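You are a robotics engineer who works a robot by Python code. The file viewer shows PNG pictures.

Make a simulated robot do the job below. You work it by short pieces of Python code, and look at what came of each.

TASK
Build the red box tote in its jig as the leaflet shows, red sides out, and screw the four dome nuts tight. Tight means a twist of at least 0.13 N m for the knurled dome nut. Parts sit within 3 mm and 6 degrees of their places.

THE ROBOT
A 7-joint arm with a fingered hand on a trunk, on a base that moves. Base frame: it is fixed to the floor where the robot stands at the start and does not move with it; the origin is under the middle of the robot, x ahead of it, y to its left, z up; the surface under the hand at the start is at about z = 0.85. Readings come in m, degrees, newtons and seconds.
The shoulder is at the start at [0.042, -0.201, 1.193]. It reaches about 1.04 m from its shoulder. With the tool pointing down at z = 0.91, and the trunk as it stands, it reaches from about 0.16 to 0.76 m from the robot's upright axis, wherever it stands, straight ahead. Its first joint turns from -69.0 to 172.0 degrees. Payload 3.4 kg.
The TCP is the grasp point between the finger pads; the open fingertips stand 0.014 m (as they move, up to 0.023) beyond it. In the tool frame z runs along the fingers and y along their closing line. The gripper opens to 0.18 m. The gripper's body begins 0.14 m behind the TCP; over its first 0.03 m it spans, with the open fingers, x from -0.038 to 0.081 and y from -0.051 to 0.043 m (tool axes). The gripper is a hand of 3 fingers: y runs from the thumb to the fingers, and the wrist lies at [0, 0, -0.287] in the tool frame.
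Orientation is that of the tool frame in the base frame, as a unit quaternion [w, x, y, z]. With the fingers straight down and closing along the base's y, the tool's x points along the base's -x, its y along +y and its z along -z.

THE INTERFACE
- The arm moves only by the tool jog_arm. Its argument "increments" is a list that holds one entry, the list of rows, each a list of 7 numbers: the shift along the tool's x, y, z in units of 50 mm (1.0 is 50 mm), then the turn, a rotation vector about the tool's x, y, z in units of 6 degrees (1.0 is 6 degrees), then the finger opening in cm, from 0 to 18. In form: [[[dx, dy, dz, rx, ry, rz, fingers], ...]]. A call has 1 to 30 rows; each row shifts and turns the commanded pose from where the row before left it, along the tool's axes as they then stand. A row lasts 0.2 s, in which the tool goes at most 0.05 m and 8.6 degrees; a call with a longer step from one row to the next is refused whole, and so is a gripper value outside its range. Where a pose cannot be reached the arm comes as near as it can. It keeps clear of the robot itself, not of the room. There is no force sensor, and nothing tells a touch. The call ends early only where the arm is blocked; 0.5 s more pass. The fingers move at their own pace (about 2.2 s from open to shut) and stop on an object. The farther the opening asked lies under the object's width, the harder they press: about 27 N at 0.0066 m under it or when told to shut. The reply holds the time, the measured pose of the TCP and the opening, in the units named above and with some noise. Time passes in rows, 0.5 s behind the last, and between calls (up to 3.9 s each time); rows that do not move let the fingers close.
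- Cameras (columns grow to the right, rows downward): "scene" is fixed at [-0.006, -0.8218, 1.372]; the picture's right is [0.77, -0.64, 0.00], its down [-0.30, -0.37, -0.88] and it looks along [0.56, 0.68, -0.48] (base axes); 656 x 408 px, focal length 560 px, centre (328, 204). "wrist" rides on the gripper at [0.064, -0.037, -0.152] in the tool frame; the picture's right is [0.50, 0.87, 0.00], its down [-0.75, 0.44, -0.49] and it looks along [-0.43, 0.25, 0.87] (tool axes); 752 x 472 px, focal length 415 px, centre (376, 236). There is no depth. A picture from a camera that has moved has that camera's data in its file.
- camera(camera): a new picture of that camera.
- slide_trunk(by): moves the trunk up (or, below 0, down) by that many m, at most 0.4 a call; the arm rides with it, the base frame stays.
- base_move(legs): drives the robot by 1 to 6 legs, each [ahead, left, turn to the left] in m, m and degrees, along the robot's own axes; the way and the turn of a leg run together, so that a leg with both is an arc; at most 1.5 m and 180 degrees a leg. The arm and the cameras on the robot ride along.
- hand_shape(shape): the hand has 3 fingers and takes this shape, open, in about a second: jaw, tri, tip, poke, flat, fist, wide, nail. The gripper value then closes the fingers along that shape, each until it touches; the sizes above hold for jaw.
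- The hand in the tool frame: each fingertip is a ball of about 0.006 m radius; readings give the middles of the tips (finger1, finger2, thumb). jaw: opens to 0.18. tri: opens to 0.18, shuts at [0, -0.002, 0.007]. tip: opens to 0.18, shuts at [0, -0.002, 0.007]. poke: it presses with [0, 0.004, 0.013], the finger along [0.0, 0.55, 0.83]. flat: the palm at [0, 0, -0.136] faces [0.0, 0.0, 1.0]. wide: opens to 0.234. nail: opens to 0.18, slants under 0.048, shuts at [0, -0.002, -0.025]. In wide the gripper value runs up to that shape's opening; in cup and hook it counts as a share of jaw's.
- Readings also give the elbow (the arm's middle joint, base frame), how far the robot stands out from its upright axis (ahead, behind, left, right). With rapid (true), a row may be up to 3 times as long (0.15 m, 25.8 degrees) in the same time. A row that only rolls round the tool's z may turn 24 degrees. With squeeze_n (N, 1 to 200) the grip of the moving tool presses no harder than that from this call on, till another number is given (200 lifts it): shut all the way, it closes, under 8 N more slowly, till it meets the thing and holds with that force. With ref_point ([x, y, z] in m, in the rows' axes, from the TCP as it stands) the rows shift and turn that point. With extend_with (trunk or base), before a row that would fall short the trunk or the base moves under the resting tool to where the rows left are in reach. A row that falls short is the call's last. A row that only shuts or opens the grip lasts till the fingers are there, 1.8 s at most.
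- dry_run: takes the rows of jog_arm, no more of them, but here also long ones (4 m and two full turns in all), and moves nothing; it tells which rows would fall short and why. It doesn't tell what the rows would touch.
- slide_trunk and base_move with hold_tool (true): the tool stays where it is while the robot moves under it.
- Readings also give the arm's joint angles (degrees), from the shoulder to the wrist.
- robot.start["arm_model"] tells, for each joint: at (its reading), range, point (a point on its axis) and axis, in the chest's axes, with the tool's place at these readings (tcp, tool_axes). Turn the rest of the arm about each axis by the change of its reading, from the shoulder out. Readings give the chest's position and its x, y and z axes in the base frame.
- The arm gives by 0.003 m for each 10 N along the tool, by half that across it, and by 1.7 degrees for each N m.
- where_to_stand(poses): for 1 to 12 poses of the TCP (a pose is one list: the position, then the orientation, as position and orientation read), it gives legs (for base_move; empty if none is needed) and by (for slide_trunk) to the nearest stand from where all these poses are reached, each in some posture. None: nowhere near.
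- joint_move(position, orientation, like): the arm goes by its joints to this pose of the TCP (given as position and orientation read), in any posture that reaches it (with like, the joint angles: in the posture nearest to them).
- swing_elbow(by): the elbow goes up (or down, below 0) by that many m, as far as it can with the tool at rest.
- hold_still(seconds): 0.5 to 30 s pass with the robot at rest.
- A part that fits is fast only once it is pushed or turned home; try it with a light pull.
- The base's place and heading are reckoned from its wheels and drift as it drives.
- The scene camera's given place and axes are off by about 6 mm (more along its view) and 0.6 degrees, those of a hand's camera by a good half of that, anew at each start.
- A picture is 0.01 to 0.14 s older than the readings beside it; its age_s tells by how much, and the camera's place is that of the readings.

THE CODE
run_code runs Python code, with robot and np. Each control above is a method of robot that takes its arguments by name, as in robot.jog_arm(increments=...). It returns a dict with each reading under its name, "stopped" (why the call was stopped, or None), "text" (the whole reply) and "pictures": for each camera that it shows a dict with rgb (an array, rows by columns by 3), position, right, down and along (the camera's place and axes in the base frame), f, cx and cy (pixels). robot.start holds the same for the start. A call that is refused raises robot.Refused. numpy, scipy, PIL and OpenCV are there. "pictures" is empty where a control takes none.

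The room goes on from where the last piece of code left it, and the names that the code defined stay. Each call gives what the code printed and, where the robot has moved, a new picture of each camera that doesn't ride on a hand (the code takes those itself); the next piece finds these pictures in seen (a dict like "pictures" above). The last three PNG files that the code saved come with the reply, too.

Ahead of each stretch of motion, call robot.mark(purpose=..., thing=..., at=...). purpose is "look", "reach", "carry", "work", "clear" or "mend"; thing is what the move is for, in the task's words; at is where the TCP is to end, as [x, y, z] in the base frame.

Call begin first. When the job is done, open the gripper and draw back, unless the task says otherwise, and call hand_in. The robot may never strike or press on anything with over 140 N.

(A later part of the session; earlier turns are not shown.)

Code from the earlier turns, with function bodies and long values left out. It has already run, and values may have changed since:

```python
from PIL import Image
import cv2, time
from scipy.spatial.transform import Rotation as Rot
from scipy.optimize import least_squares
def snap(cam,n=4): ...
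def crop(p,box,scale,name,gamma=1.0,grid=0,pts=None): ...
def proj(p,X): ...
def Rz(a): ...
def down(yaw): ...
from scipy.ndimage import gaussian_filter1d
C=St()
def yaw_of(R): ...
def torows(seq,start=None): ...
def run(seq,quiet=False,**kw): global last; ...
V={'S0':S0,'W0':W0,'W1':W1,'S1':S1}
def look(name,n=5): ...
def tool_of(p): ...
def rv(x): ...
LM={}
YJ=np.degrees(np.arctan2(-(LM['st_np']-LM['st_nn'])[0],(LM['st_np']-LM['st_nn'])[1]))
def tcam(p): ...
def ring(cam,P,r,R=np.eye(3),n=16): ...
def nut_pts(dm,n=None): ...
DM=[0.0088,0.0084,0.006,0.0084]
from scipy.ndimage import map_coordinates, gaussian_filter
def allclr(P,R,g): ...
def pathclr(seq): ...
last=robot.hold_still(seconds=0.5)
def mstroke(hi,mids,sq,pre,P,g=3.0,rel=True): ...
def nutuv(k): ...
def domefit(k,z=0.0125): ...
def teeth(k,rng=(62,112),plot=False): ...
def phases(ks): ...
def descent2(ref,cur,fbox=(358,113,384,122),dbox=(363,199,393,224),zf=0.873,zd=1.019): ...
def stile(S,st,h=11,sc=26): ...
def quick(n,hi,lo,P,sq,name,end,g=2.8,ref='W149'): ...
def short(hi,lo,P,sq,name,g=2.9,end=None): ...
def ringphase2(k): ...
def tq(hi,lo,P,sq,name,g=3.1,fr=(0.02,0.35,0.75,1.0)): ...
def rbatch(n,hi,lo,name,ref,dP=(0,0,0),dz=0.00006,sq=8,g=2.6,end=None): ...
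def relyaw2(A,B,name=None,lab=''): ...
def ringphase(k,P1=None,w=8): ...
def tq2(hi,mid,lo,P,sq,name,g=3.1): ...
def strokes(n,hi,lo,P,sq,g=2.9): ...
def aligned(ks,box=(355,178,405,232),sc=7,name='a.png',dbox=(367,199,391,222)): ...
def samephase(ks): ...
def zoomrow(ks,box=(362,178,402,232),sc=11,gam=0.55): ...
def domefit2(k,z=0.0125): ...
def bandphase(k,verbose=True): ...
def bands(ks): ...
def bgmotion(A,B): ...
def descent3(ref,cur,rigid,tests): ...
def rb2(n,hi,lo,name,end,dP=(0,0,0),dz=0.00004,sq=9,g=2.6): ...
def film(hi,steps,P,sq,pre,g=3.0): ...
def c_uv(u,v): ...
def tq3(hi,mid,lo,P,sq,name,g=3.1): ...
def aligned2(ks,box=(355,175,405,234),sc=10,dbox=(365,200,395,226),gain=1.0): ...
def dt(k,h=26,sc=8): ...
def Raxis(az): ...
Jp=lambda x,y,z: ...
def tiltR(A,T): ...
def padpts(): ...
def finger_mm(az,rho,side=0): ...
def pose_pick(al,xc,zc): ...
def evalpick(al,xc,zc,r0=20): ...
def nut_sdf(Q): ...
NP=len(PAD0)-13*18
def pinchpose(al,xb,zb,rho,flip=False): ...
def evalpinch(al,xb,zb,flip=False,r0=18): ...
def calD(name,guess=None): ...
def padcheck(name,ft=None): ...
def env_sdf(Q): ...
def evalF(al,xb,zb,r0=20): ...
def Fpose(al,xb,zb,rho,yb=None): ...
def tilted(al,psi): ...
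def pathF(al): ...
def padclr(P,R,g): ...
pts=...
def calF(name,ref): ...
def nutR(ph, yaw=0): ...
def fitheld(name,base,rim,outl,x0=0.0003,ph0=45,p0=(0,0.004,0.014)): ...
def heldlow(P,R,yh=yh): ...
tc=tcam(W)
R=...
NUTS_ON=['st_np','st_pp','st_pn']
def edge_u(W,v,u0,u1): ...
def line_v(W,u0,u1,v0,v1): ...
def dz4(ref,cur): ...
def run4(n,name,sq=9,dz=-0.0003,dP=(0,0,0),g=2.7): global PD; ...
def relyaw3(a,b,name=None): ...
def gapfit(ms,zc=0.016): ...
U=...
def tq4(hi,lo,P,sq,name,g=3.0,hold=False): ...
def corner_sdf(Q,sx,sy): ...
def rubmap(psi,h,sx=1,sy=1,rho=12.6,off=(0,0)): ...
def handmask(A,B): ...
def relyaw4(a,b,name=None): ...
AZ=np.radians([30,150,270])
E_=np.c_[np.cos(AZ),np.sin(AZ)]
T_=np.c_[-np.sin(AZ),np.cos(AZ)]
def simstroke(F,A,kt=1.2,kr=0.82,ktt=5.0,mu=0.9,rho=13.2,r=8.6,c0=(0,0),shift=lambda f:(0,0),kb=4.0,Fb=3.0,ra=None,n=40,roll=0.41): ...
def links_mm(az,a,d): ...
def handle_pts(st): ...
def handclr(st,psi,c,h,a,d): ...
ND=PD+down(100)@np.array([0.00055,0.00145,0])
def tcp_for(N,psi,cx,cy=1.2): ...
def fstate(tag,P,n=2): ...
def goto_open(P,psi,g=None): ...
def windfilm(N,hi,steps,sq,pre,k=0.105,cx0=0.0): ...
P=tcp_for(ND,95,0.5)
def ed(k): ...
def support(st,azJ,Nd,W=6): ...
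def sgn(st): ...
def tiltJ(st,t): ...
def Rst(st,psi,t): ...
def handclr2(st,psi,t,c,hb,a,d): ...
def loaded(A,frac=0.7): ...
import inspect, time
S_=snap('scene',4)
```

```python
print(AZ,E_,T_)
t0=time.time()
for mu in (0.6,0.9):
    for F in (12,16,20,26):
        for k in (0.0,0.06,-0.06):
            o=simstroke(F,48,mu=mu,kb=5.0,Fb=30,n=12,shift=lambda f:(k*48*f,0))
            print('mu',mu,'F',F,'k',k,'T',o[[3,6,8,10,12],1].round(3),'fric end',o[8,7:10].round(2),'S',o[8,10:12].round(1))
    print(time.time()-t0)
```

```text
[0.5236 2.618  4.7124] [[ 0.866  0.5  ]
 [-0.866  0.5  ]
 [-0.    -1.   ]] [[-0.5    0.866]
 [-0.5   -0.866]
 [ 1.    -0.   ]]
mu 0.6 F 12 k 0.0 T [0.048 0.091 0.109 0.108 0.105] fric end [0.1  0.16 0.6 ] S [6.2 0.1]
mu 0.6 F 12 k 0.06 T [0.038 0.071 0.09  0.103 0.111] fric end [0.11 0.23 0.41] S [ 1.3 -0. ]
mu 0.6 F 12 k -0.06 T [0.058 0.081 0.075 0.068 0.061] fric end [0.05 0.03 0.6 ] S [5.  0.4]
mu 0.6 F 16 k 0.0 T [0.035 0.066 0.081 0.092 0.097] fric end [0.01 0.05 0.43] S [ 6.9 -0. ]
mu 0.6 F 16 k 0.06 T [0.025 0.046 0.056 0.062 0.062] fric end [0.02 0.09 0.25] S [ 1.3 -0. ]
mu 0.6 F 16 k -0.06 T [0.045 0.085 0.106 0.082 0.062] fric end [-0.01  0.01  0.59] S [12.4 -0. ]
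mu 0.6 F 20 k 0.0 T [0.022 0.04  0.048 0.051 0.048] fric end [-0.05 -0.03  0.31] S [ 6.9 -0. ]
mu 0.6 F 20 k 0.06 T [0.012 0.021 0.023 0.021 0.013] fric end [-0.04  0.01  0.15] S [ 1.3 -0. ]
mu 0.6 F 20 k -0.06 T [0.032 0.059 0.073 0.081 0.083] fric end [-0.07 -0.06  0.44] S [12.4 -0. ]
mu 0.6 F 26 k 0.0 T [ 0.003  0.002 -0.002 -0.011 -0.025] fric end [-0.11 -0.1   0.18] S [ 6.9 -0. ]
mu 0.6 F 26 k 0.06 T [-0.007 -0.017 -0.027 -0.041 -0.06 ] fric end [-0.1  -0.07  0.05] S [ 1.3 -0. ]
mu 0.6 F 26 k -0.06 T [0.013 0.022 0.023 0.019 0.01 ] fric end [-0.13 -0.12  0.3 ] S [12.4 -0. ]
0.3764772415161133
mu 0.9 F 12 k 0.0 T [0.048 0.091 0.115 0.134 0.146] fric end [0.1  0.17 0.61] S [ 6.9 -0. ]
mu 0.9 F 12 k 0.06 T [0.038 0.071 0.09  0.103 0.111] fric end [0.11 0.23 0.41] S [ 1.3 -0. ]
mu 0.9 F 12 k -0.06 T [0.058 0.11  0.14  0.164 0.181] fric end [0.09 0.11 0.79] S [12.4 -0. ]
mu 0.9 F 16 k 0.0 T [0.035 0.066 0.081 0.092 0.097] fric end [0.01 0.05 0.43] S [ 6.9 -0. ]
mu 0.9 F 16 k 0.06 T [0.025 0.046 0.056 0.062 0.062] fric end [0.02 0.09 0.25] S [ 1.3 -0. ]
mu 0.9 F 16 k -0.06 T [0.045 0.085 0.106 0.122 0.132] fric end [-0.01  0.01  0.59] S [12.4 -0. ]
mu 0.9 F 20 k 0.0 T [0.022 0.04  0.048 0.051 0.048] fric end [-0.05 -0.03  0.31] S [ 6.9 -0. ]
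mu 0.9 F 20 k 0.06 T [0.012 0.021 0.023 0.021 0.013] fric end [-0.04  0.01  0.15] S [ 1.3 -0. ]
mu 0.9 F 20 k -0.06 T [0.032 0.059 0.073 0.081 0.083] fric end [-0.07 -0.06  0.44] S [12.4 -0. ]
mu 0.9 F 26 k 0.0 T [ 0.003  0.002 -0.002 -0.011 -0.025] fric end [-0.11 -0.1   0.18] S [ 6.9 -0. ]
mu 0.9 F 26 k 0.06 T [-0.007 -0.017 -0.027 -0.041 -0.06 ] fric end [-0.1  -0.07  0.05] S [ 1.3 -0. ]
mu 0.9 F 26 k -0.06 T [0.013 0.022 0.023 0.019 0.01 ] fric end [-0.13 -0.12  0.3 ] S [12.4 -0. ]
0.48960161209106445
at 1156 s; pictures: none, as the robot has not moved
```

```python
WIN={'st_nn':252,'st_np':190,'st_pp':72,'st_pn':10}
for st,hi in WIN.items():
    for t,hb in ((6,6.5),(9,6.3)):
        print(st,'lean',t,'hb',hb)
        print('  open',handclr2(st,hi,t,np.array([0,1.2]),hb,(21.5,21.5,21.5),(0,0,0)))
        for A in (0,24,44):
            c,a,d=loaded(A,0.4); print('  A',A,handclr2(st,hi-A,t,c,hb,a,d))
        print('  rel',handclr2(st,hi-44,t,np.array([0,1.2]),hb,(21.5,21.5,21.5),(0,0,0)))
for k in ('F16','W185g'): print(k,V[k]['cmd'][0],yaw_of(V[k]['cmd'][1]),V[k]['read']['position'],V[k]['read']['robot x, y, heading'])
```

```text
st_nn lean 6 hb 6.5
  open ('bars', array([ 3.8, 11.9, 14.1]), 'handle', np.float64(3.2), 'ball h', array([8.7, 5.5, 5.1]))
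  A 0 ('bars', array([1.2, 6.5, 6.9]), 'handle', np.float64(4.7), 'ball h', array([7.9, 6. , 5.7]))
  A 24 ('bars', array([2.6, 6.7, 3.8]), 'handle', np.float64(10.9), 'ball h', array([7.9, 5.8, 6.1]))
  A 44 ('bars', array([0.9, 5.2, 0.1]), 'handle', np.float64(7.8), 'ball h', array([7.9, 5.6, 6.4]))
  rel ('bars', array([ 1.3, 11. ,  3.7]), 'handle', np.float64(4.3), 'ball h', array([8.3, 4.4, 6.8]))
st_nn lean 9 hb 6.3
  open ('bars', array([ 4.8, 11.6, 13.8]), 'handle', np.float64(3.2), 'ball h', array([9.5, 4.9, 4.2]))
  A 0 ('bars', array([2. , 6.3, 6.7]), 'handle', np.float64(4.9), 'ball h', array([8.3, 5.5, 5.1]))
  A 24 ('bars', array([3.5, 6.2, 3.7]), 'handle', np.float64(10.9), 'ball h', array([8.4, 5.2, 5.6]))
  A 44 ('bars', array([1.9, 4.6, 0.3]), 'handle', np.float64(8.1), 'ball h', array([8.3, 4.9, 6.2]))
  rel ('bars', array([ 2.5, 10.3,  3.9]), 'handle', np.float64(4.3), 'ball h', array([9. , 3.2, 6.7]))
st_np lean 6 hb 6.5
  open ('bars', array([ 1.2,  4.1, 12.6]), 'handle', np.float64(6.3), 'ball h', array([8.2, 6.6, 4.3]))
  A 0 ('bars', array([0.7, 0.2, 5.7]), 'handle', np.float64(6.2), 'ball h', array([7.6, 6.6, 5.2]))
  A 24 ('bars', array([1.6, 3.6, 6.8]), 'handle', np.float64(11.4), 'ball h', array([7.7, 6.4, 5.5]))
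  A 44 ('bars', array([2.7, 6.1, 5.7]), 'handle', np.float64(9.7), 'ball h', array([7.8, 6.2, 5.8]))
  rel ('bars', array([ 4.2, 12.8, 12.8]), 'handle', np.float64(4.3), 'ball h', array([8.7, 5. , 5.6]))
st_np lean 9 hb 6.3
  open ('bars', array([ 2.4,  4.1, 12. ]), 'handle', np.float64(6.3), 'ball h', array([8.9, 6.4, 3.1]))
  A 0 ('bars', array([1.5, 0.5, 4.9]), 'handle', np.float64(6.3), 'ball h', array([8. , 6.5, 4.4]))
  A 24 ('bars', array([2.5, 3.6, 6.2]), 'handle', np.float64(11.4), 'ball h', array([8.2, 6.1, 4.8]))
  A 44 ('bars', array([3.4, 5.8, 5.5]), 'handle', np.float64(9.8), 'ball h', array([8.3, 5.8, 5.3]))
  rel ('bars', array([ 5.2, 12.4, 12.6]), 'handle', np.float64(4.3), 'ball h', array([9.6, 4.1, 5. ]))
st_pp lean 6 hb 6.5
  open ('bars', array([ 3.8, 11.9, 14.1]), 'handle', np.float64(3.2), 'ball h', array([8.7, 5.5, 5.1]))
  A 0 ('bars', array([1.2, 6.5, 6.9]), 'handle', np.float64(4.7), 'ball h', array([7.9, 6. , 5.7]))
  A 24 ('bars', array([2.6, 6.7, 3.8]), 'handle', np.float64(10.9), 'ball h', array([7.9, 5.8, 6.1]))
  A 44 ('bars', array([0.9, 5.2, 0.1]), 'handle', np.float64(7.8), 'ball h', array([7.9, 5.6, 6.4]))
  rel ('bars', array([ 1.3, 11. ,  3.7]), 'handle', np.float64(4.3), 'ball h', array([8.3, 4.4, 6.8]))
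st_pp lean 9 hb 6.3
  open ('bars', array([ 4.8, 11.6, 13.8]), 'handle', np.float64(3.2), 'ball h', array([9.5, 4.9, 4.2]))
  A 0 ('bars', array([2. , 6.3, 6.7]), 'handle', np.float64(4.9), 'ball h', array([8.3, 5.5, 5.1]))
  A 24 ('bars', array([3.5, 6.2, 3.7]), 'handle', np.float64(10.9), 'ball h', array([8.4, 5.2, 5.6]))
  A 44 ('bars', array([1.9, 4.6, 0.3]), 'handle', np.float64(8.1), 'ball h', array([8.3, 4.9, 6.2]))
  rel ('bars', array([ 2.5, 10.3,  3.9]), 'handle', np.float64(4.3), 'ball h', array([9. , 3.2, 6.7]))
st_pn lean 6 hb 6.5
  open ('bars', array([ 1.2,  4.1, 12.6]), 'handle', np.float64(6.3), 'ball h', array([8.2, 6.6, 4.3]))
  A 0 ('bars', array([0.7, 0.2, 5.7]), 'handle', np.float64(6.2), 'ball h', array([7.6, 6.6, 5.2]))
  A 24 ('bars', array([1.6, 3.6, 6.8]), 'handle', np.float64(11.4), 'ball h', array([7.7, 6.4, 5.5]))
  A 44 ('bars', array([2.7, 6.1, 5.7]), 'handle', np.float64(9.8), 'ball h', array([7.8, 6.2, 5.8]))
  rel ('bars', array([ 4.2, 12.8, 12.8]), 'handle', np.float64(4.4), 'ball h', array([8.7, 5. , 5.6]))
st_pn lean 9 hb 6.3
  open ('bars', array([ 2.4,  4.1, 12. ]), 'handle', np.float64(6.3), 'ball h', array([8.9, 6.4, 3.1]))
  A 0 ('bars', array([1.5, 0.5, 4.9]), 'handle', np.float64(6.4), 'ball h', array([8. , 6.5, 4.4]))
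  A 24 ('bars', array([2.5, 3.6, 6.2]), 'handle', np.float64(11.4), 'ball h', array([8.2, 6.1, 4.8]))
  A 44 ('bars', array([3.4, 5.8, 5.5]), 'handle', np.float64(9.9), 'ball h', array([8.3, 5.8, 5.3]))
  rel ('bars', array([ 5.2, 12.4, 12.6]), 'handle', np.float64(4.3), 'ball h', array([9.6, 4.1, 5. ]))
F16 [0.5282 0.051  1.02  ] -85.49999999999999 [0.5302, 0.0529, 1.0179] [0.0182, 0.1758, -0.1]
W185g [ 0.4956 -0.1369  1.0196] 92.0 [0.4972, -0.1385, 1.0182] [0.0182, 0.1756, -0.1]
at 1156 s; pictures: none, as the robot has not moved
```

```python
def outdir(st):
    sx,sy=sgn(st); return Rz(YJ)@(-np.array([sx,sy,0])/2**.5)
def poseN(st,N,psi,t=6,cx=0.0,cy=1.2,dz=0.0):
    R=Rst(st,psi,t); return N+[0,0,dz/1000]-R@np.array([cx,cy,7.0])/1000,R
NB={'st_nn':np.r_[ND[:2],1.0083+0.0065]}
def swingpath(st,N,psi0,psi1,t0,t1,P0,out=0.045,up=0.024,n=12,g=2.9,end_up=0.014):
    seq=[]; Pe,Re=poseN(st,N,psi1,t1,dz=end_up*1000)
    for k in range(1,n+1):
        s=k/n; e=0.5-0.5*np.cos(np.pi*s)
        x=np.clip((s-0.12)/0.80,0,1); er=0.5*x+0.5*(0.5-0.5*np.cos(np.pi*x))
        b=np.sin(np.pi*np.clip((s-0.08)/0.92,0,1))**1.0
        P=P0+(Pe-P0)*e+outdir(st)*out*b; P[2]=max(P[2],P0[2]+up*min(1,s/0.2)*(1 if s<0.75 else (1-s)/0.25))
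        seq.append((P,Rst(st,psi0+(psi1-psi0)*er,t0+(t1-t0)*e),g))
    return seq
if 'st_nn' not in NUTS_ON: NUTS_ON.append('st_nn')
sq=swingpath('st_nn',NB['st_nn'],100,254,0,6,C.P.copy(),n=13)
dense=[]; prev=(C.P,C.R,C.g)
for s in sq:
    mid=((prev[0]+s[0])/2,(Rot.from_matrix(prev[1])*Rot.from_rotvec(0.5*Rot.from_matrix(prev[1].T@s[1]).as_rotvec())).as_matrix(),s[2]); dense+= [mid,s]; prev=s
pathclr(dense)
print(np.round(torows(sq),2))
```

```text
[ 0.4144 -0.1216  1.0282] 100 2.9 [ 22.  18.  13.  79. 165.]
[ 0.4143 -0.1216  1.0328] 100 2.9 [ 22.  22.  15.  83. 169.]
[ 0.4097 -0.1249  1.0374] 102 2.9 [ 28.  27.  16.  89. 174.]
[ 0.405  -0.1281  1.0421] 104 2.9 [ 30.  32.  18.  96. 179.]
[ 0.4004 -0.1312  1.0448] 109 2.9 [ 31.  35.  19. 100. 182.]
[ 0.3959 -0.1344  1.0476] 114 2.9 [ 31.  37.  22. 104. 185.]
[ 0.3919 -0.1371  1.0476] 121 2.9 [ 28.  37.  22. 106. 185.]
[ 0.3879 -0.1399  1.0476] 128 2.9 [ 25.  38.  24. 109. 185.]
[ 0.3848 -0.142   1.0476] 136 2.9 [ 23.  38.  26. 111. 185.]
[ 0.3816 -0.1441  1.0476] 144 2.9 [ 24.  39.  29. 113. 186.]
[ 0.3796 -0.1454  1.0476] 154 2.9 [ 28.  41.  32. 115. 186.]
[ 0.3776 -0.1468  1.0476] 163 2.9 [ 34.  43.  35. 112. 186.]
[ 0.3767 -0.1473  1.0476] 172 2.9 [ 40.  46.  38. 109. 186.]
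[ 0.3759 -0.1478  1.0476] -178 2.9 [ 48.  47.  41. 107. 186.]
[ 0.3763 -0.1474  1.0476] -169 2.9 [ 55.  45.  38. 104. 187.]
[ 0.3768 -0.1471  1.0476] -160 2.9 [ 59.  43.  36. 101. 187.]
[ 0.3785 -0.1458  1.0476] -151 2.9 [ 57.  42.  33. 100. 187.]
[ 0.3801 -0.1446  1.0476] -142 2.9 [ 51.  40.  30. 102. 187.]
[ 0.3829 -0.1426  1.0467] -135 2.9 [ 44.  38.  27. 103. 186.]
[ 0.3857 -0.1406  1.0458] -127 2.9 [ 37.  37.  24. 101. 186.]
[ 0.3895 -0.1379  1.0421] -121 2.9 [ 30.  34.  19.  97. 182.]
[ 0.3932 -0.1353  1.0384] -115 2.9 [ 23.  30.  15.  93. 178.]
[ 0.3976 -0.1322  1.0369] -110 2.9 [ 18.  29.  13.  92. 176.]
[ 0.402  -0.1291  1.0355] -106 2.9 [ 13.  27.  14.  90. 175.]
[ 0.4068 -0.1257  1.0356] -106 2.9 [ 13.  27.  16.  89. 174.]
[ 0.4115 -0.1224  1.0357] -106 2.9 [ 13.  26.  16.  87. 174.]
[[ 0.    0.   -0.18  0.01 -0.01 -0.    2.9 ]
 [ 0.09  0.21 -0.18  0.04 -0.02 -0.6   2.9 ]
 [ 0.08  0.21 -0.11  0.07 -0.02 -1.77  2.9 ]
 [ 0.03  0.19 -0.    0.09 -0.01 -2.3   2.9 ]
 [-0.01  0.15 -0.    0.11  0.02 -2.73  2.9 ]
 [-0.03  0.09 -0.    0.1   0.06 -3.03  2.9 ]
 [-0.03  0.03 -0.    0.08  0.09 -3.16  2.9 ]
 [ 0.02 -0.01  0.    0.05  0.11 -3.12  2.9 ]
 [ 0.08 -0.02  0.01  0.01  0.11 -2.9   2.9 ]
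 [ 0.13  0.    0.05 -0.02  0.09 -2.54  2.9 ]
 [ 0.16  0.05  0.16 -0.03  0.06 -2.06  2.9 ]
 [ 0.18  0.1   0.08 -0.02  0.04 -1.45  2.9 ]
 [ 0.18  0.15  0.02 -0.01  0.01 -0.    2.9 ]]
at 1156 s; pictures: none, as the robot has not moved
```

```python
Pg,Rg=poseN('st_nn',NB['st_nn'],254,6)
robot.mark(purpose='reach',thing='dome nut (near right corner)',at=[float(x) for x in Pg])
run(sq,quiet=False)
look('H0',1); look('H0',5)
def nutpred(k,Nw):
    W=V[k]; P,R=W['cmd']; q=R.T@(Nw-P); return q
tc=tcam(V['H0']); P,R=V['H0']['cmd']
ring=lambda N,h,r,n=24: np.array([np.r_[N[:2],N[2]]+[r*np.cos(a),r*np.sin(a),h] for a in np.linspace(0,2*np.pi,n,endpoint=False)])
Nt=np.r_[ND[:2],1.0083]
pts=np.vstack([ring(Nt,0.0,0.0086),ring(Nt,0.007,0.0086),[Nt+[0,0,0.0135]]]); U=proj(tc,(pts-P)@R)
crop(V['H0'],(320,150,440,270),7,'h0.png',gamma=0.7,pts=U)
Image.fromarray(np.clip(V['H0']['rgb'],0,255).astype(np.uint8)).save('h0f.png')
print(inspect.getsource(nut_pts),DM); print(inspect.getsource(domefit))
```

```text
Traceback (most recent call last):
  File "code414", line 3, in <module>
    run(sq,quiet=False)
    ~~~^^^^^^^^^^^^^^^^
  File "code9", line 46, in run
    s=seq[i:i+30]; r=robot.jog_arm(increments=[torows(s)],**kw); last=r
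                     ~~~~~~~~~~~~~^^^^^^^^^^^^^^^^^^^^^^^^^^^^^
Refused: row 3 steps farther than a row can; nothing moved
at 1156 s; pictures: scene
```

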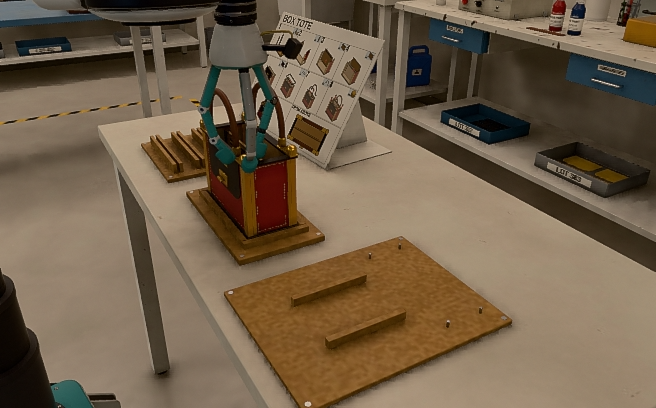

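```python
def swingpath(st,N,psi0,psi1,t0,t1,P0,out=0.042,up=0.024,n=24,g=2.9,end_up=0.014):
    seq=[]; Pe,Re=poseN(st,N,psi1,t1,dz=end_up*1000)
    for k in range(1,n+1):
        s=k/n; e=0.5-0.5*np.cos(np.pi*s)
        x=np.clip((s-0.06)/0.92,0,1); er=0.72*x+0.28*(0.5-0.5*np.cos(np.pi*x))
        b=np.sin(np.pi*np.clip((s-0.05)/0.95,0,1))**0.8
        P=P0+(Pe-P0)*e+outdir(st)*out*b
        P[2]=P0[2]+up*np.sin(0.5*np.pi*min(1,s/0.2))+(Pe[2]-P0[2]-up)*(0.5-0.5*np.cos(np.pi*np.clip((s-0.7)/0.3,0,1)))
        seq.append((P,Rst(st,psi0+(psi1-psi0)*er,t0+(t1-t0)*e),g))
    return seq
sq=swingpath('st_nn',NB['st_nn'],100,254,0,6,C.P.copy(),n=24)
rows=np.array(torows(sq)); print(np.linalg.norm(rows[:,3:6],axis=1).max()*6)
cl=np.array([allclr(*s) for s in sq]); print(cl.min(0))
assert cl.min()>=8 and np.linalg.norm(rows[:,3:6],axis=1).max()*6<8.5
robot.mark(purpose='reach',thing='dome nut (near right corner)',at=[float(x) for x in Pg])
run(sq,quiet=False)
look('H0',1); look('H0',5)
tc=tcam(V['H0']); P,R=V['H0']['cmd']
ring=lambda N,h,r,n=24: np.array([np.r_[N[:2],N[2]]+[r*np.cos(a),r*np.sin(a),h] for a in np.linspace(0,2*np.pi,n,endpoint=False)])
Nt=np.r_[ND[:2],1.0083]
pts=np.vstack([ring(Nt,0.0,0.0086),ring(Nt,0.007,0.0086),[Nt+[0,0,0.0135]]]); U=proj(tc,(pts-P)@R)
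crop(V['H0'],(320,150,440,270),7,'h0.png',gamma=0.7,pts=U)
Image.fromarray(np.clip(V['H0']['rgb'],0,255).astype(np.uint8)).save('h0f.png')
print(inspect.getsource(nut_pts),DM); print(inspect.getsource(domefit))
```

```text
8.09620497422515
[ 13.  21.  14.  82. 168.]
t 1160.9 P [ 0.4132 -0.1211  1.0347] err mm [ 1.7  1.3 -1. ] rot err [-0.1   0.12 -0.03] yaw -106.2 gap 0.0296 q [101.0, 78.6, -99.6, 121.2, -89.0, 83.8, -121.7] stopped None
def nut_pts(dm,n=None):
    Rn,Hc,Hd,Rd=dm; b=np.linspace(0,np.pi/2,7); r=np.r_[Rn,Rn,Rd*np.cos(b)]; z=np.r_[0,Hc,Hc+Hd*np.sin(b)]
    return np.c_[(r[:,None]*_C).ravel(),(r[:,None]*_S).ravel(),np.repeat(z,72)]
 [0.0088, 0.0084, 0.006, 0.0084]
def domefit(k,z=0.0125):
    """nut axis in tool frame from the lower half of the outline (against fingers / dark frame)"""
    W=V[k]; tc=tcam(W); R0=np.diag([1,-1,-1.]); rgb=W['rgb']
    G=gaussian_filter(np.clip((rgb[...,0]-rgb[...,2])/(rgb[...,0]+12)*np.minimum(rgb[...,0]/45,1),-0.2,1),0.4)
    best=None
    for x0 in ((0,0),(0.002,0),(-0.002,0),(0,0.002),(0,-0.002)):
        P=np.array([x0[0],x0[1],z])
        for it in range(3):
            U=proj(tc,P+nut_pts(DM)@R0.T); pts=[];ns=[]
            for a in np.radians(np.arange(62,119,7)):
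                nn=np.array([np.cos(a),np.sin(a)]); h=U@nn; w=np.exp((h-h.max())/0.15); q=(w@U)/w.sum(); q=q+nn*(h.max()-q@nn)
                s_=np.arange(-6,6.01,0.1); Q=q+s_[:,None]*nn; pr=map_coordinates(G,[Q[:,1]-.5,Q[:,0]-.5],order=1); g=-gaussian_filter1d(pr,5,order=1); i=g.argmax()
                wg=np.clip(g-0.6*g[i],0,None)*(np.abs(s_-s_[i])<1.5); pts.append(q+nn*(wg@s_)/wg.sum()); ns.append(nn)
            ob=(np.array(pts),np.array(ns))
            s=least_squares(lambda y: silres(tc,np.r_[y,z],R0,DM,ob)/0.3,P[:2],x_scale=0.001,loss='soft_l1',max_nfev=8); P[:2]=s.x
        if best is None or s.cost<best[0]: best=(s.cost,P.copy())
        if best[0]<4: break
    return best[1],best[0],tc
at 1161 s; pictures: scene, h0.png, h0f.png
```

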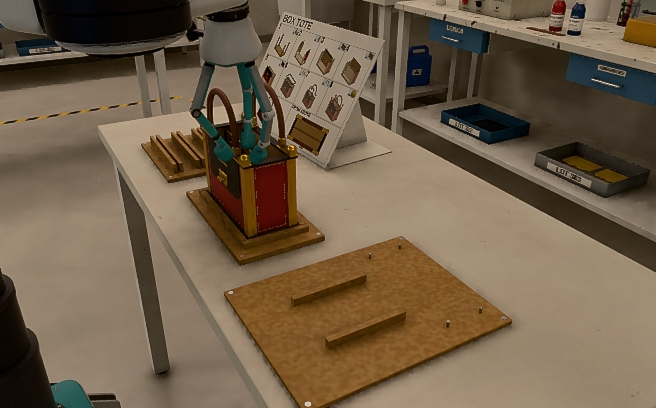

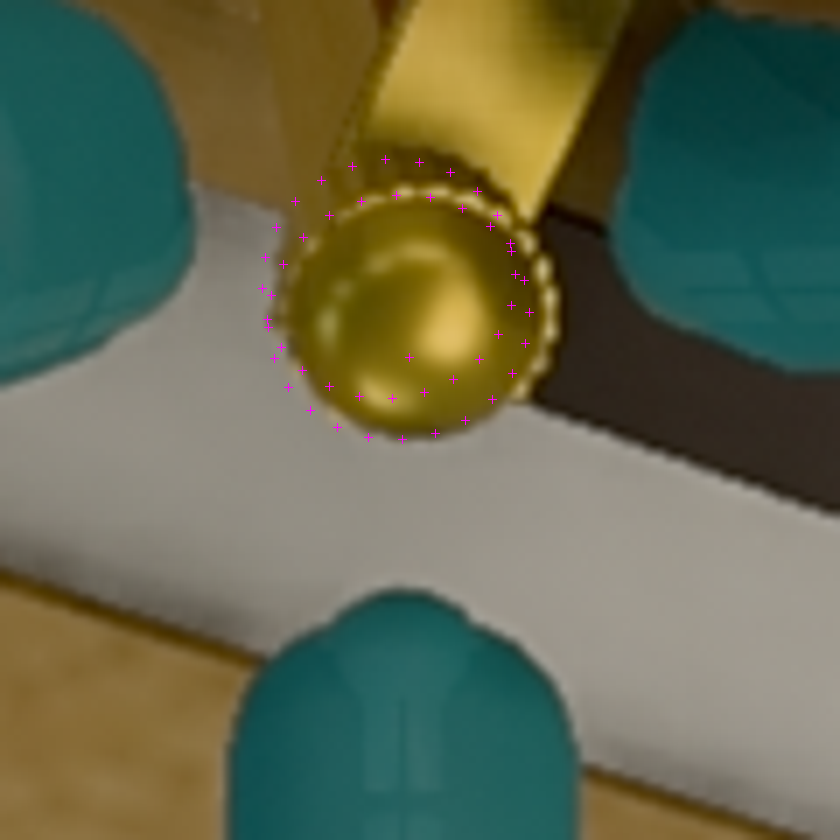

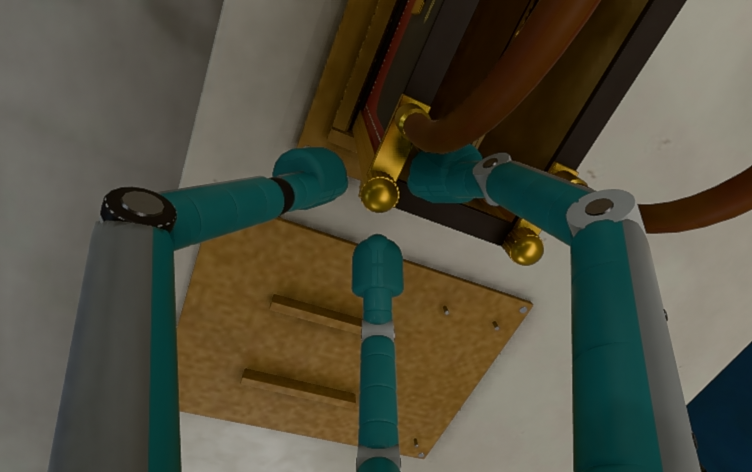

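```python
def nutfit(k,N,ztab,name=None,a0=10,a1=171):
    """nut axis in cmd coordinates from the dome's outline"""
    W=V[k]; tc=tcam(W); P,R=W['cmd']; L=gaussian_filter(W['rgb'],(0.5,0.5,0)); pm=nut_pts(DM)[144:]; xy=np.array(N[:2],float)
    pr=lambda xy: proj(tc,(np.r_[xy,ztab]+pm-P)@R)
    for it in range(4):
        U=pr(xy); pts=[];ns=[]
        for a in np.radians(np.arange(a0,a1,5)):
            nn=np.array([np.cos(a),np.sin(a)]); h=U@nn; w=np.exp((h-h.max())/0.15); q=(w@U)/w.sum(); q=q+nn*(h.max()-q@nn)
            hw=(5,3,2,1.5)[it]; s_=np.arange(-hw-1.5,hw+1.51,0.1); Q=q+s_[:,None]*nn
            col=np.stack([map_coordinates(L[...,c],[Q[:,1]-.5,Q[:,0]-.5],order=1) for c in range(3)],1)
            if col[0,1]>col[0,0]*1.02: continue
            g=np.linalg.norm(gaussian_filter1d(col,4,axis=0,order=1),axis=1); g[np.abs(s_)>hw]=0; i=g.argmax()
            if g[i]<0.8: continue
            wg=np.clip(g-0.6*g[i],0,None)*(np.abs(s_-s_[i])<1.5); pts.append(q+nn*(wg@s_)/wg.sum()); ns.append(nn)
        pts=np.array(pts); ns=np.array(ns)
        f=lambda y: np.r_[((pr(y[:2])@ns.T).max(0)+y[2]*1000-(pts*ns).sum(1))/0.3,y[2]/0.0003]
        s=least_squares(f,np.r_[xy,0],x_scale=0.001,loss='soft_l1',max_nfev=10); xy=s.x[:2]
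    q=R.T@(np.r_[xy,ztab+0.0065]-P)*1000
    print(k,'xy',xy,'shift mm',((xy-N[:2])*1000).round(2),'tool',q.round(2),'dr %.2f n %d mad %.2f'%(s.x[2]*1000,len(pts),np.median(np.abs(s.fun))))
    if name:
        Nt=np.r_[xy,ztab]; U=proj(tc,(np.vstack([ring(Nt,0.0,0.0088),ring(Nt,0.0084,0.0088)])-P)@R); c=U.mean(0).astype(int)
        crop(W,(c[0]-55,c[1]-50,c[0]+55,c[1]+50),7,name,gamma=0.7,pts=np.vstack([U,pts]))
    return xy
xy=nutfit('H0',ND,1.0083,'h0.png')
print(nutfit('now',ND,1.0083,'now.png'))
```

```text
H0 xy [ 0.4143 -0.1206] shift mm [0.97 1.71] tool [ 0.76  0.73 21.11] dr 1.02 n 33 mad 0.32
now xy [ 0.4126 -0.1221] shift mm [-0.66  0.19] tool [0.2  1.82 8.8 ] dr -0.67 n 18 mad 0.63
[ 0.4126 -0.1221]
at 1161 s; pictures: h0.png, now.png
```

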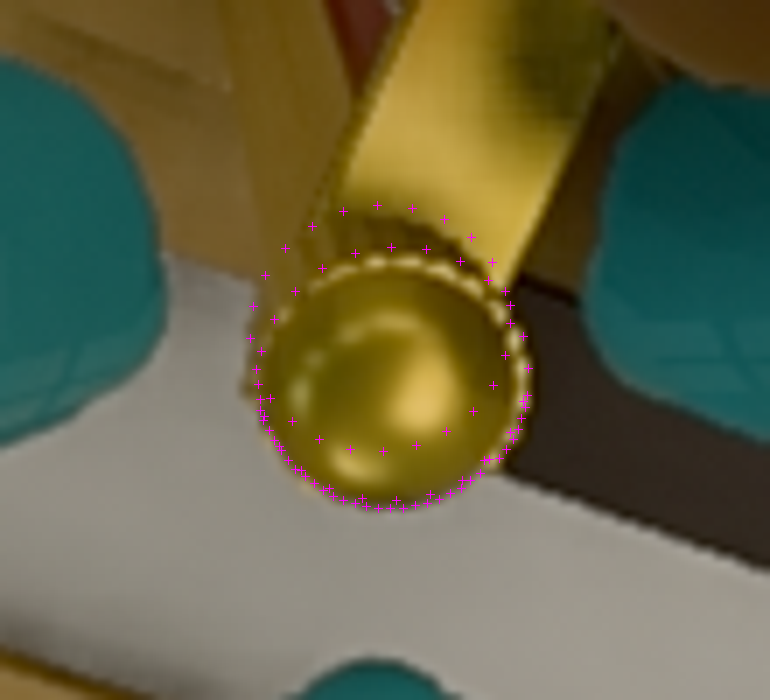

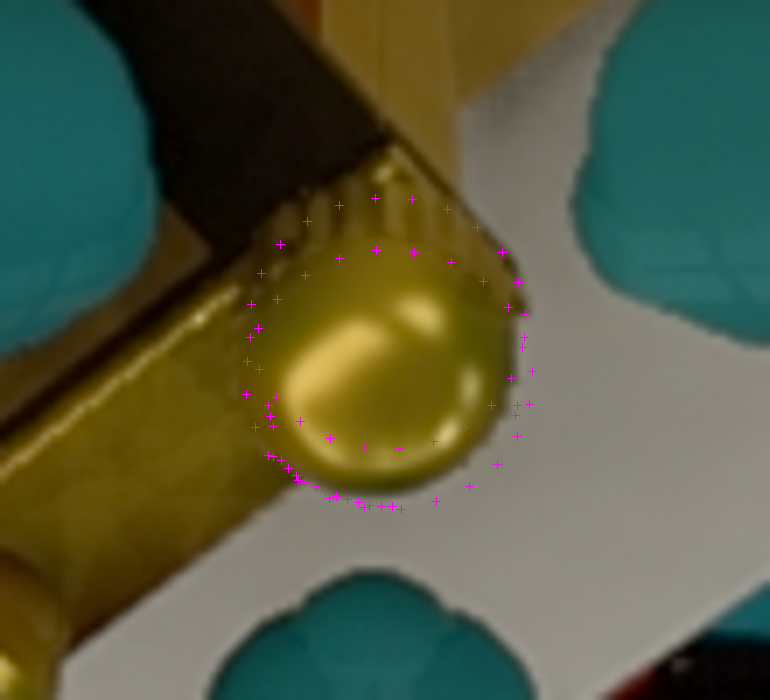

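```python
NB['st_nn']=np.array([0.4142,-0.1208,1.0083+0.0065])
st='st_nn'; N=NB[st]
run([poseN(st,N,254,6,dz=d)+(2.9,) for d in (8,2,0)])
look('H1',1); look('H1',5)
xy=nutfit('H1',N,1.0083,'h1.png')
crop(V['H1'],(280,120,480,300),4.5,'h1b.png',gamma=0.7)
print(np.array(last['fingertips'])*1000)
```

```text
t 1161.9 P [ 0.4149 -0.1208  1.0216] err mm [ 2.5  0.1 -0.1] rot err [-0.03  0.02 -0.03] yaw -106.2 gap 0.0296 q [99.5, 78.4, -100.2, 121.1, -90.3, 82.1, -121.5] stopped None
H1 xy [ 0.4141 -0.1207] shift mm [-0.09  0.1 ] tool [0.07 1.09 7.  ] dr 0.97 n 33 mad 0.32
[[ 19.5  10.9   7. ]
 [-18.4  10.2   7.5]
 [  0.7 -21.    7.2]]
at 1162 s; pictures: scene, h1.png, h1b.png
```

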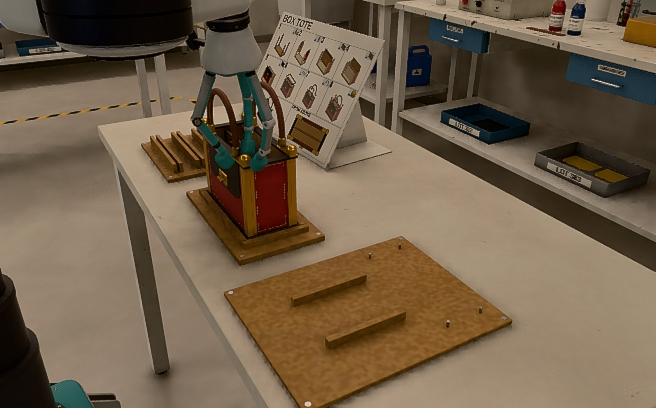

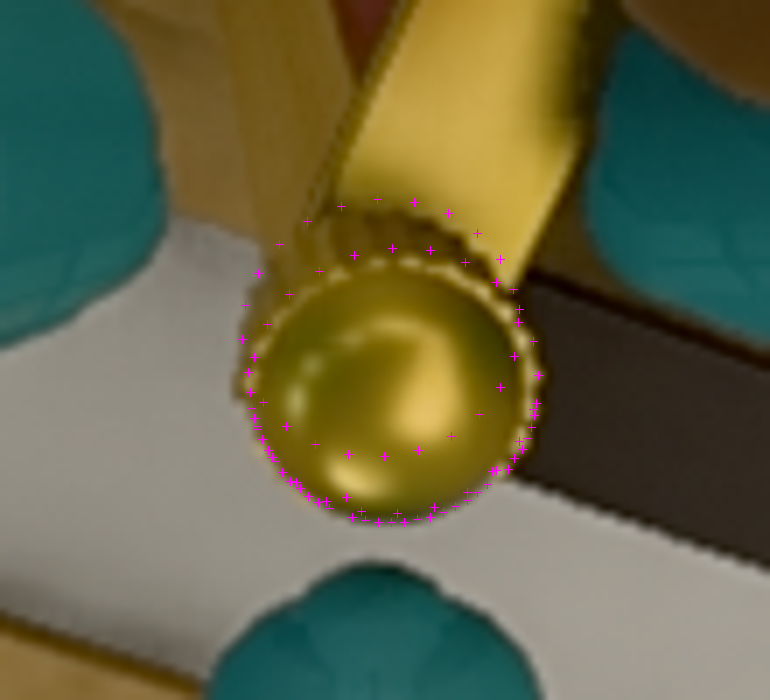

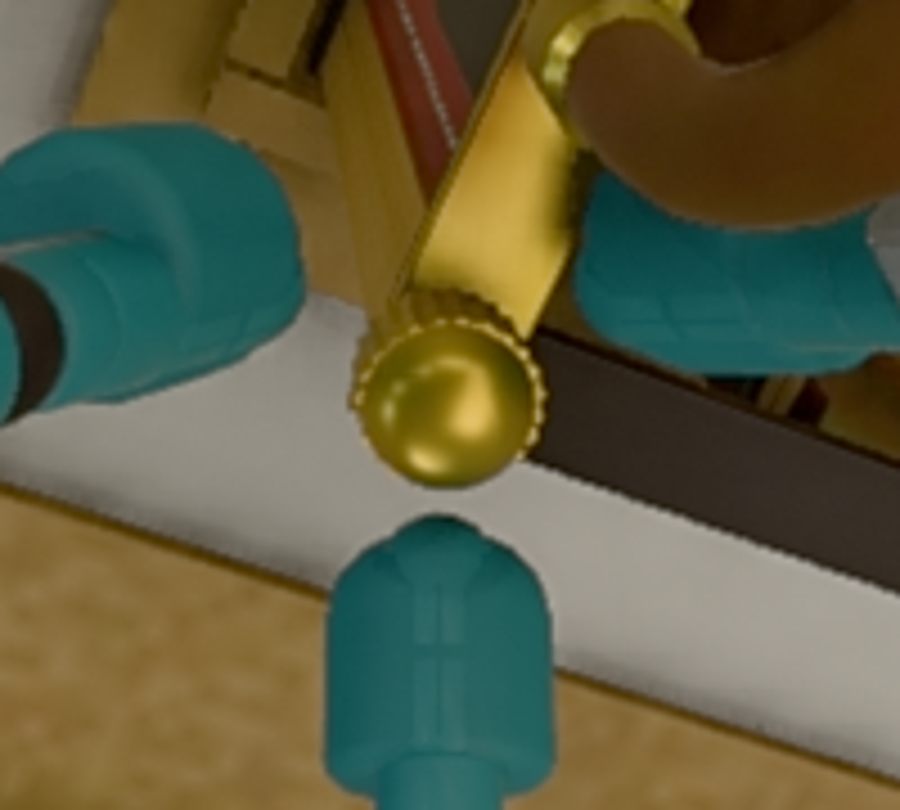

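```python
def fst(tag,n=2):
    look(tag,n); ft=np.array(last['fingertips'])*1000; a=(ft[:,:2]*E_).sum(1); d=(ft[:,:2]*T_).sum(1)
    A=np.c_[2*ft[:,:2],np.ones(3)]; s=np.linalg.solve(A,(ft[:,:2]**2).sum(1)); Rc=np.sqrt(s[2]+s[0]**2+s[1]**2)
    az=np.degrees(np.arctan2(ft[:,1]-s[1],ft[:,0]-s[0])); lag=(np.array([30,150,270])-az+180)%360-180
    Pw,Rw=tool_of(V[tag]); e=(Pw-C.P)*1000; er=np.degrees(Rot.from_matrix(C.R.T@Rw).as_rotvec())
    print(tag,'psi %.0f'%(yaw_of(C.R)%360),'err',e.round(1),'rot',er.round(2),'a',a.round(1),'d',d.round(1),'z',ft[:,2].round(1),'c',s[:2].round(1),'R %.1f'%Rc,'lag',lag.round(0))
    return dict(a=a,d=d,c=s[:2],R=Rc,lag=lag,e=e,er=er)
def strip(tags,name,box=(330,165,430,265),sc=4):
    ims=[]
    for t in tags:
        a=crop(V[t],box,sc,'tmp.png',gamma=0.7); cv2.putText(a,t,(4,16),0,0.55,(255,255,255),1); ims.append(a)
    while len(ims)%3: ims.append(ims[0]*0)
    Image.fromarray(np.vstack([np.hstack(ims[i:i+3]) for i in range(0,len(ims),3)])).save(name)
robot.mark(purpose='work',thing='dome nut (near right corner)',at=[float(x) for x in poseN(st,N,218,6)[0]])
fst('H1',4)
run([poseN(st,N,254,6)+(0,)],quiet=True,squeeze_n=12); fst('H2'); T=['H1','H2']
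for i,(A,dz,cx) in enumerate(((6,-4.0,0),(14,-4.5,-0.5),(22,-4.5,-1.0))):
    run([poseN(st,N,254-A,6,cx=cx,dz=dz)+(0,)],quiet=True); s=fst('H%d'%(i+3)); T.append('H%d'%(i+3))
    if s['R']<11 or np.ptp(s['lag'])>25: print('stop'); break
strip(T,'s.png')
```

```text
H1 psi 254 err [ 1.7  0.1 -2.4] rot [ 0.15  0.05 -0.01] a [22.3 21.  21. ] d [-0.3  0.4  0.7] z [7.  7.5 7.2] c [0.7 0.5] R 21.5 lag [ 1. -3.  0.]
H2 psi 254 err [ 1.6 -0.2 -2.8] rot [0.14 0.02 0.  ] a [13.4 14.1 10.6] d [-0.4  0.6  0.9] z [6.7 6.5 6.1] c [-0.4  2.2] R 12.9 lag [ 11. -10.  -6.]
H3 psi 248 err [1.6 0.2 0.2] rot [-0.22  0.15 -0.31] a [12.2 14.   9.3] d [ 0.1 -0.8 -0.8] z [6.8 6.8 6.3] c [-0.9  2.6] R 11.9 lag [13. -5. -0.]
H4 psi 240 err [1.4 0.4 0.7] rot [-0.16  0.04 -0.39] a [11.7 14.8  9.3] d [-2.1 -1.5 -0.8] z [6.1 7.  6.3] c [-1.1  3. ] R 12.4 lag [26. -3. -1.]
stop
at 1165 s; pictures: scene, tmp.png, s.png
```

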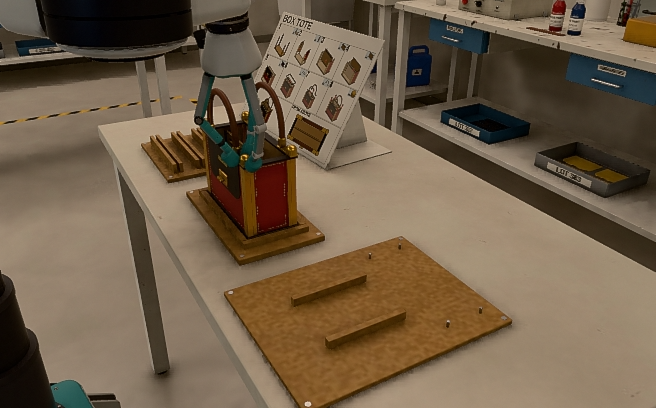

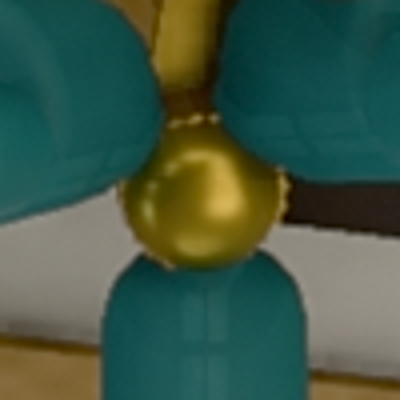

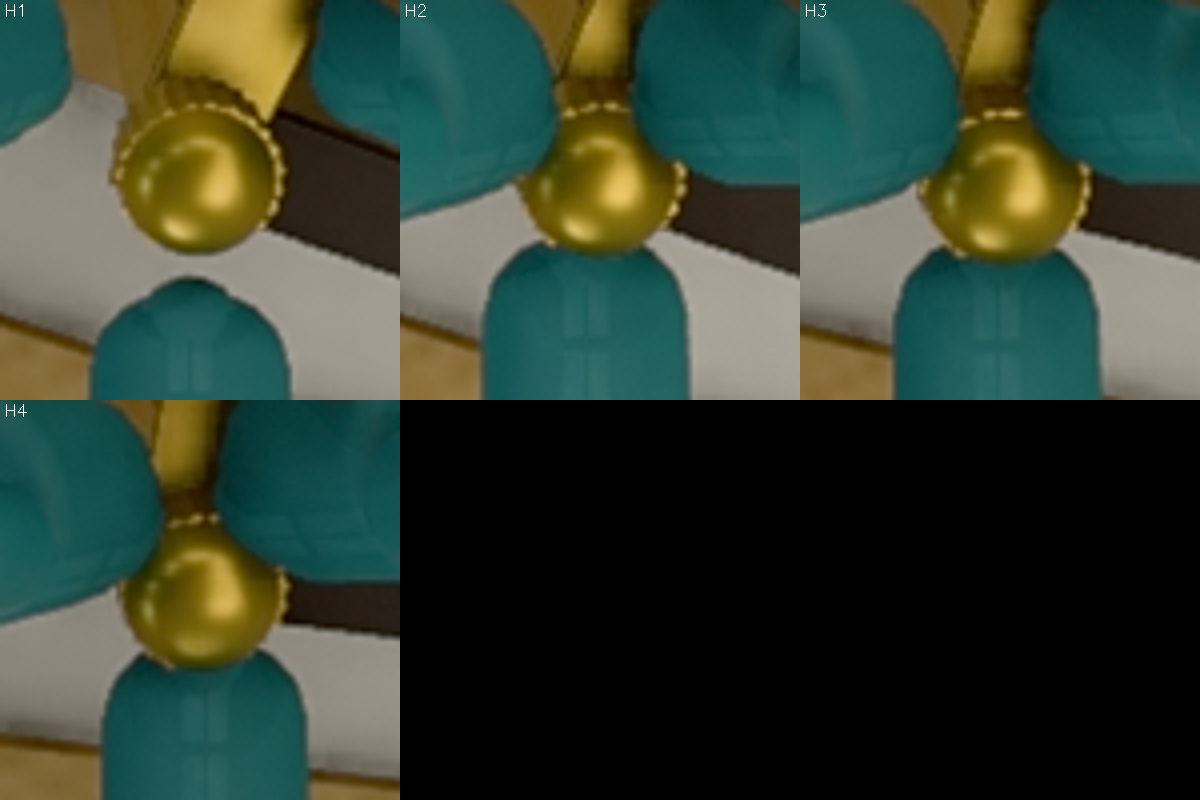

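```python
for i,(A,dz,cx) in enumerate(((23,-5.0,-1.0),(31,-5.0,-1.5),(38,-5.0,-2.0))):
    run([poseN(st,N,254-A,6,cx=cx,dz=dz)+(0,)],quiet=True); s=fst('H%d'%(i+5),3); T.append('H%d'%(i+5))
    if s['d'].max()>2 or s['d'].min()<-7.5 or s['a'].mean()<9.8: print('stop'); break
strip(T[-6:],'s.png')
```

```text
H5 psi 231 err [2.5 2.  0.2] rot [-0.03 -0.09 -0.43] a [10.5 15.1  9.3] d [-2.2 -1.3 -0.8] z [5.8 8.2 6.3] c [-1.9  2.7] R 12.1 lag [27. -0. -5.]
H6 psi 223 err [-0.9 -3.1 -1.7] rot [-0.44 -0.06 -0.27] a [-2.8  6.4  9.3] d [11.8  5.   0.2] z [2.5 4.6 4.5] c [5.6 4.3] R 14.6 lag [-132.  -52.   22.]
stop
at 1167 s; pictures: scene, tmp.png, s.png
```

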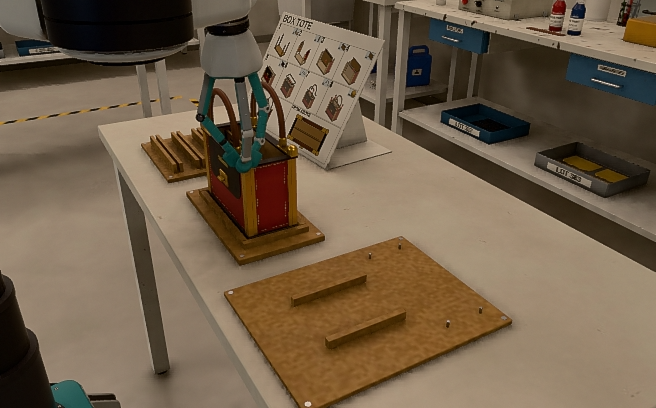

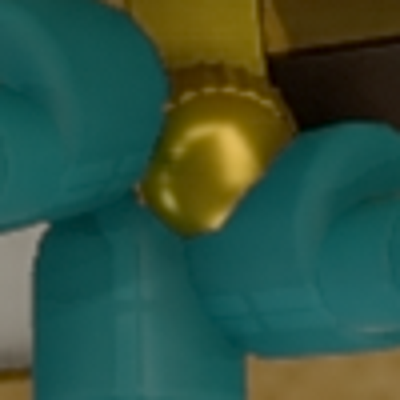

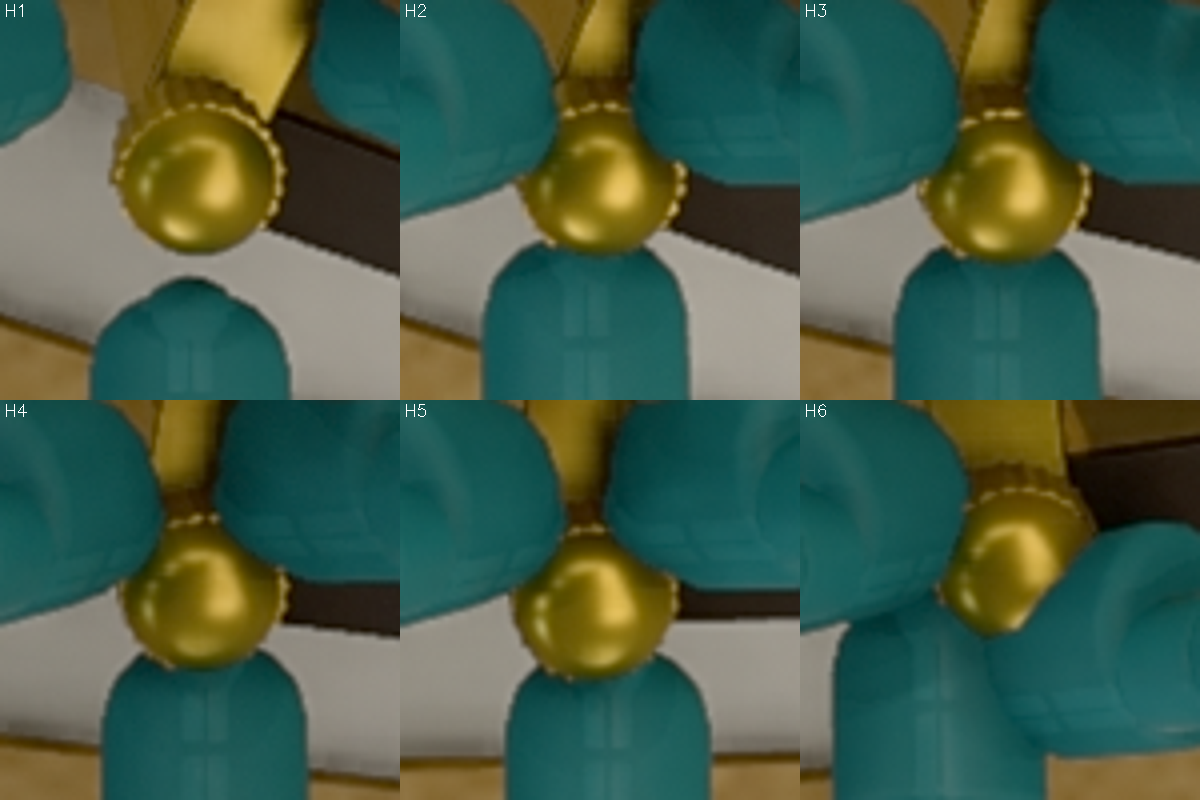

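```python
robot.mark(purpose='mend',thing='dome nut (near right corner)',at=[float(x) for x in poseN(st,N,223,6)[0]])
run([poseN(st,N,223,6,dz=0.5)+(2.9,)],quiet=True); run([poseN(st,N,223,6,dz=0.5)+(2.9,)],quiet=True); s=fst('H7',5)
xy=nutfit('H7',N,1.0083,'h7.png')
strip(['H1','H5','H7'],'s.png')
S_=snap('scene',4); crop(S_,(170,70,350,280),4.5,'sc.png',gamma=0.75)
```

```text
H7 psi 223 err [ 1.4 -0.6 -0.8] rot [-0.43  0.2  -0.43] a [22.1 20.  21.4] d [ 0.3 -0.7  0.5] z [7.8 6.7 8. ] c [ 1.2 -0.2] R 21.2 lag [-3.  1.  2.]
H7 xy [ 0.415  -0.1216] shift mm [ 0.82 -0.81] tool [-0.    2.34  7.52] dr 0.36 n 33 mad 0.46
at 1168 s; pictures: scene, tmp.png, s.png, sc.png
```

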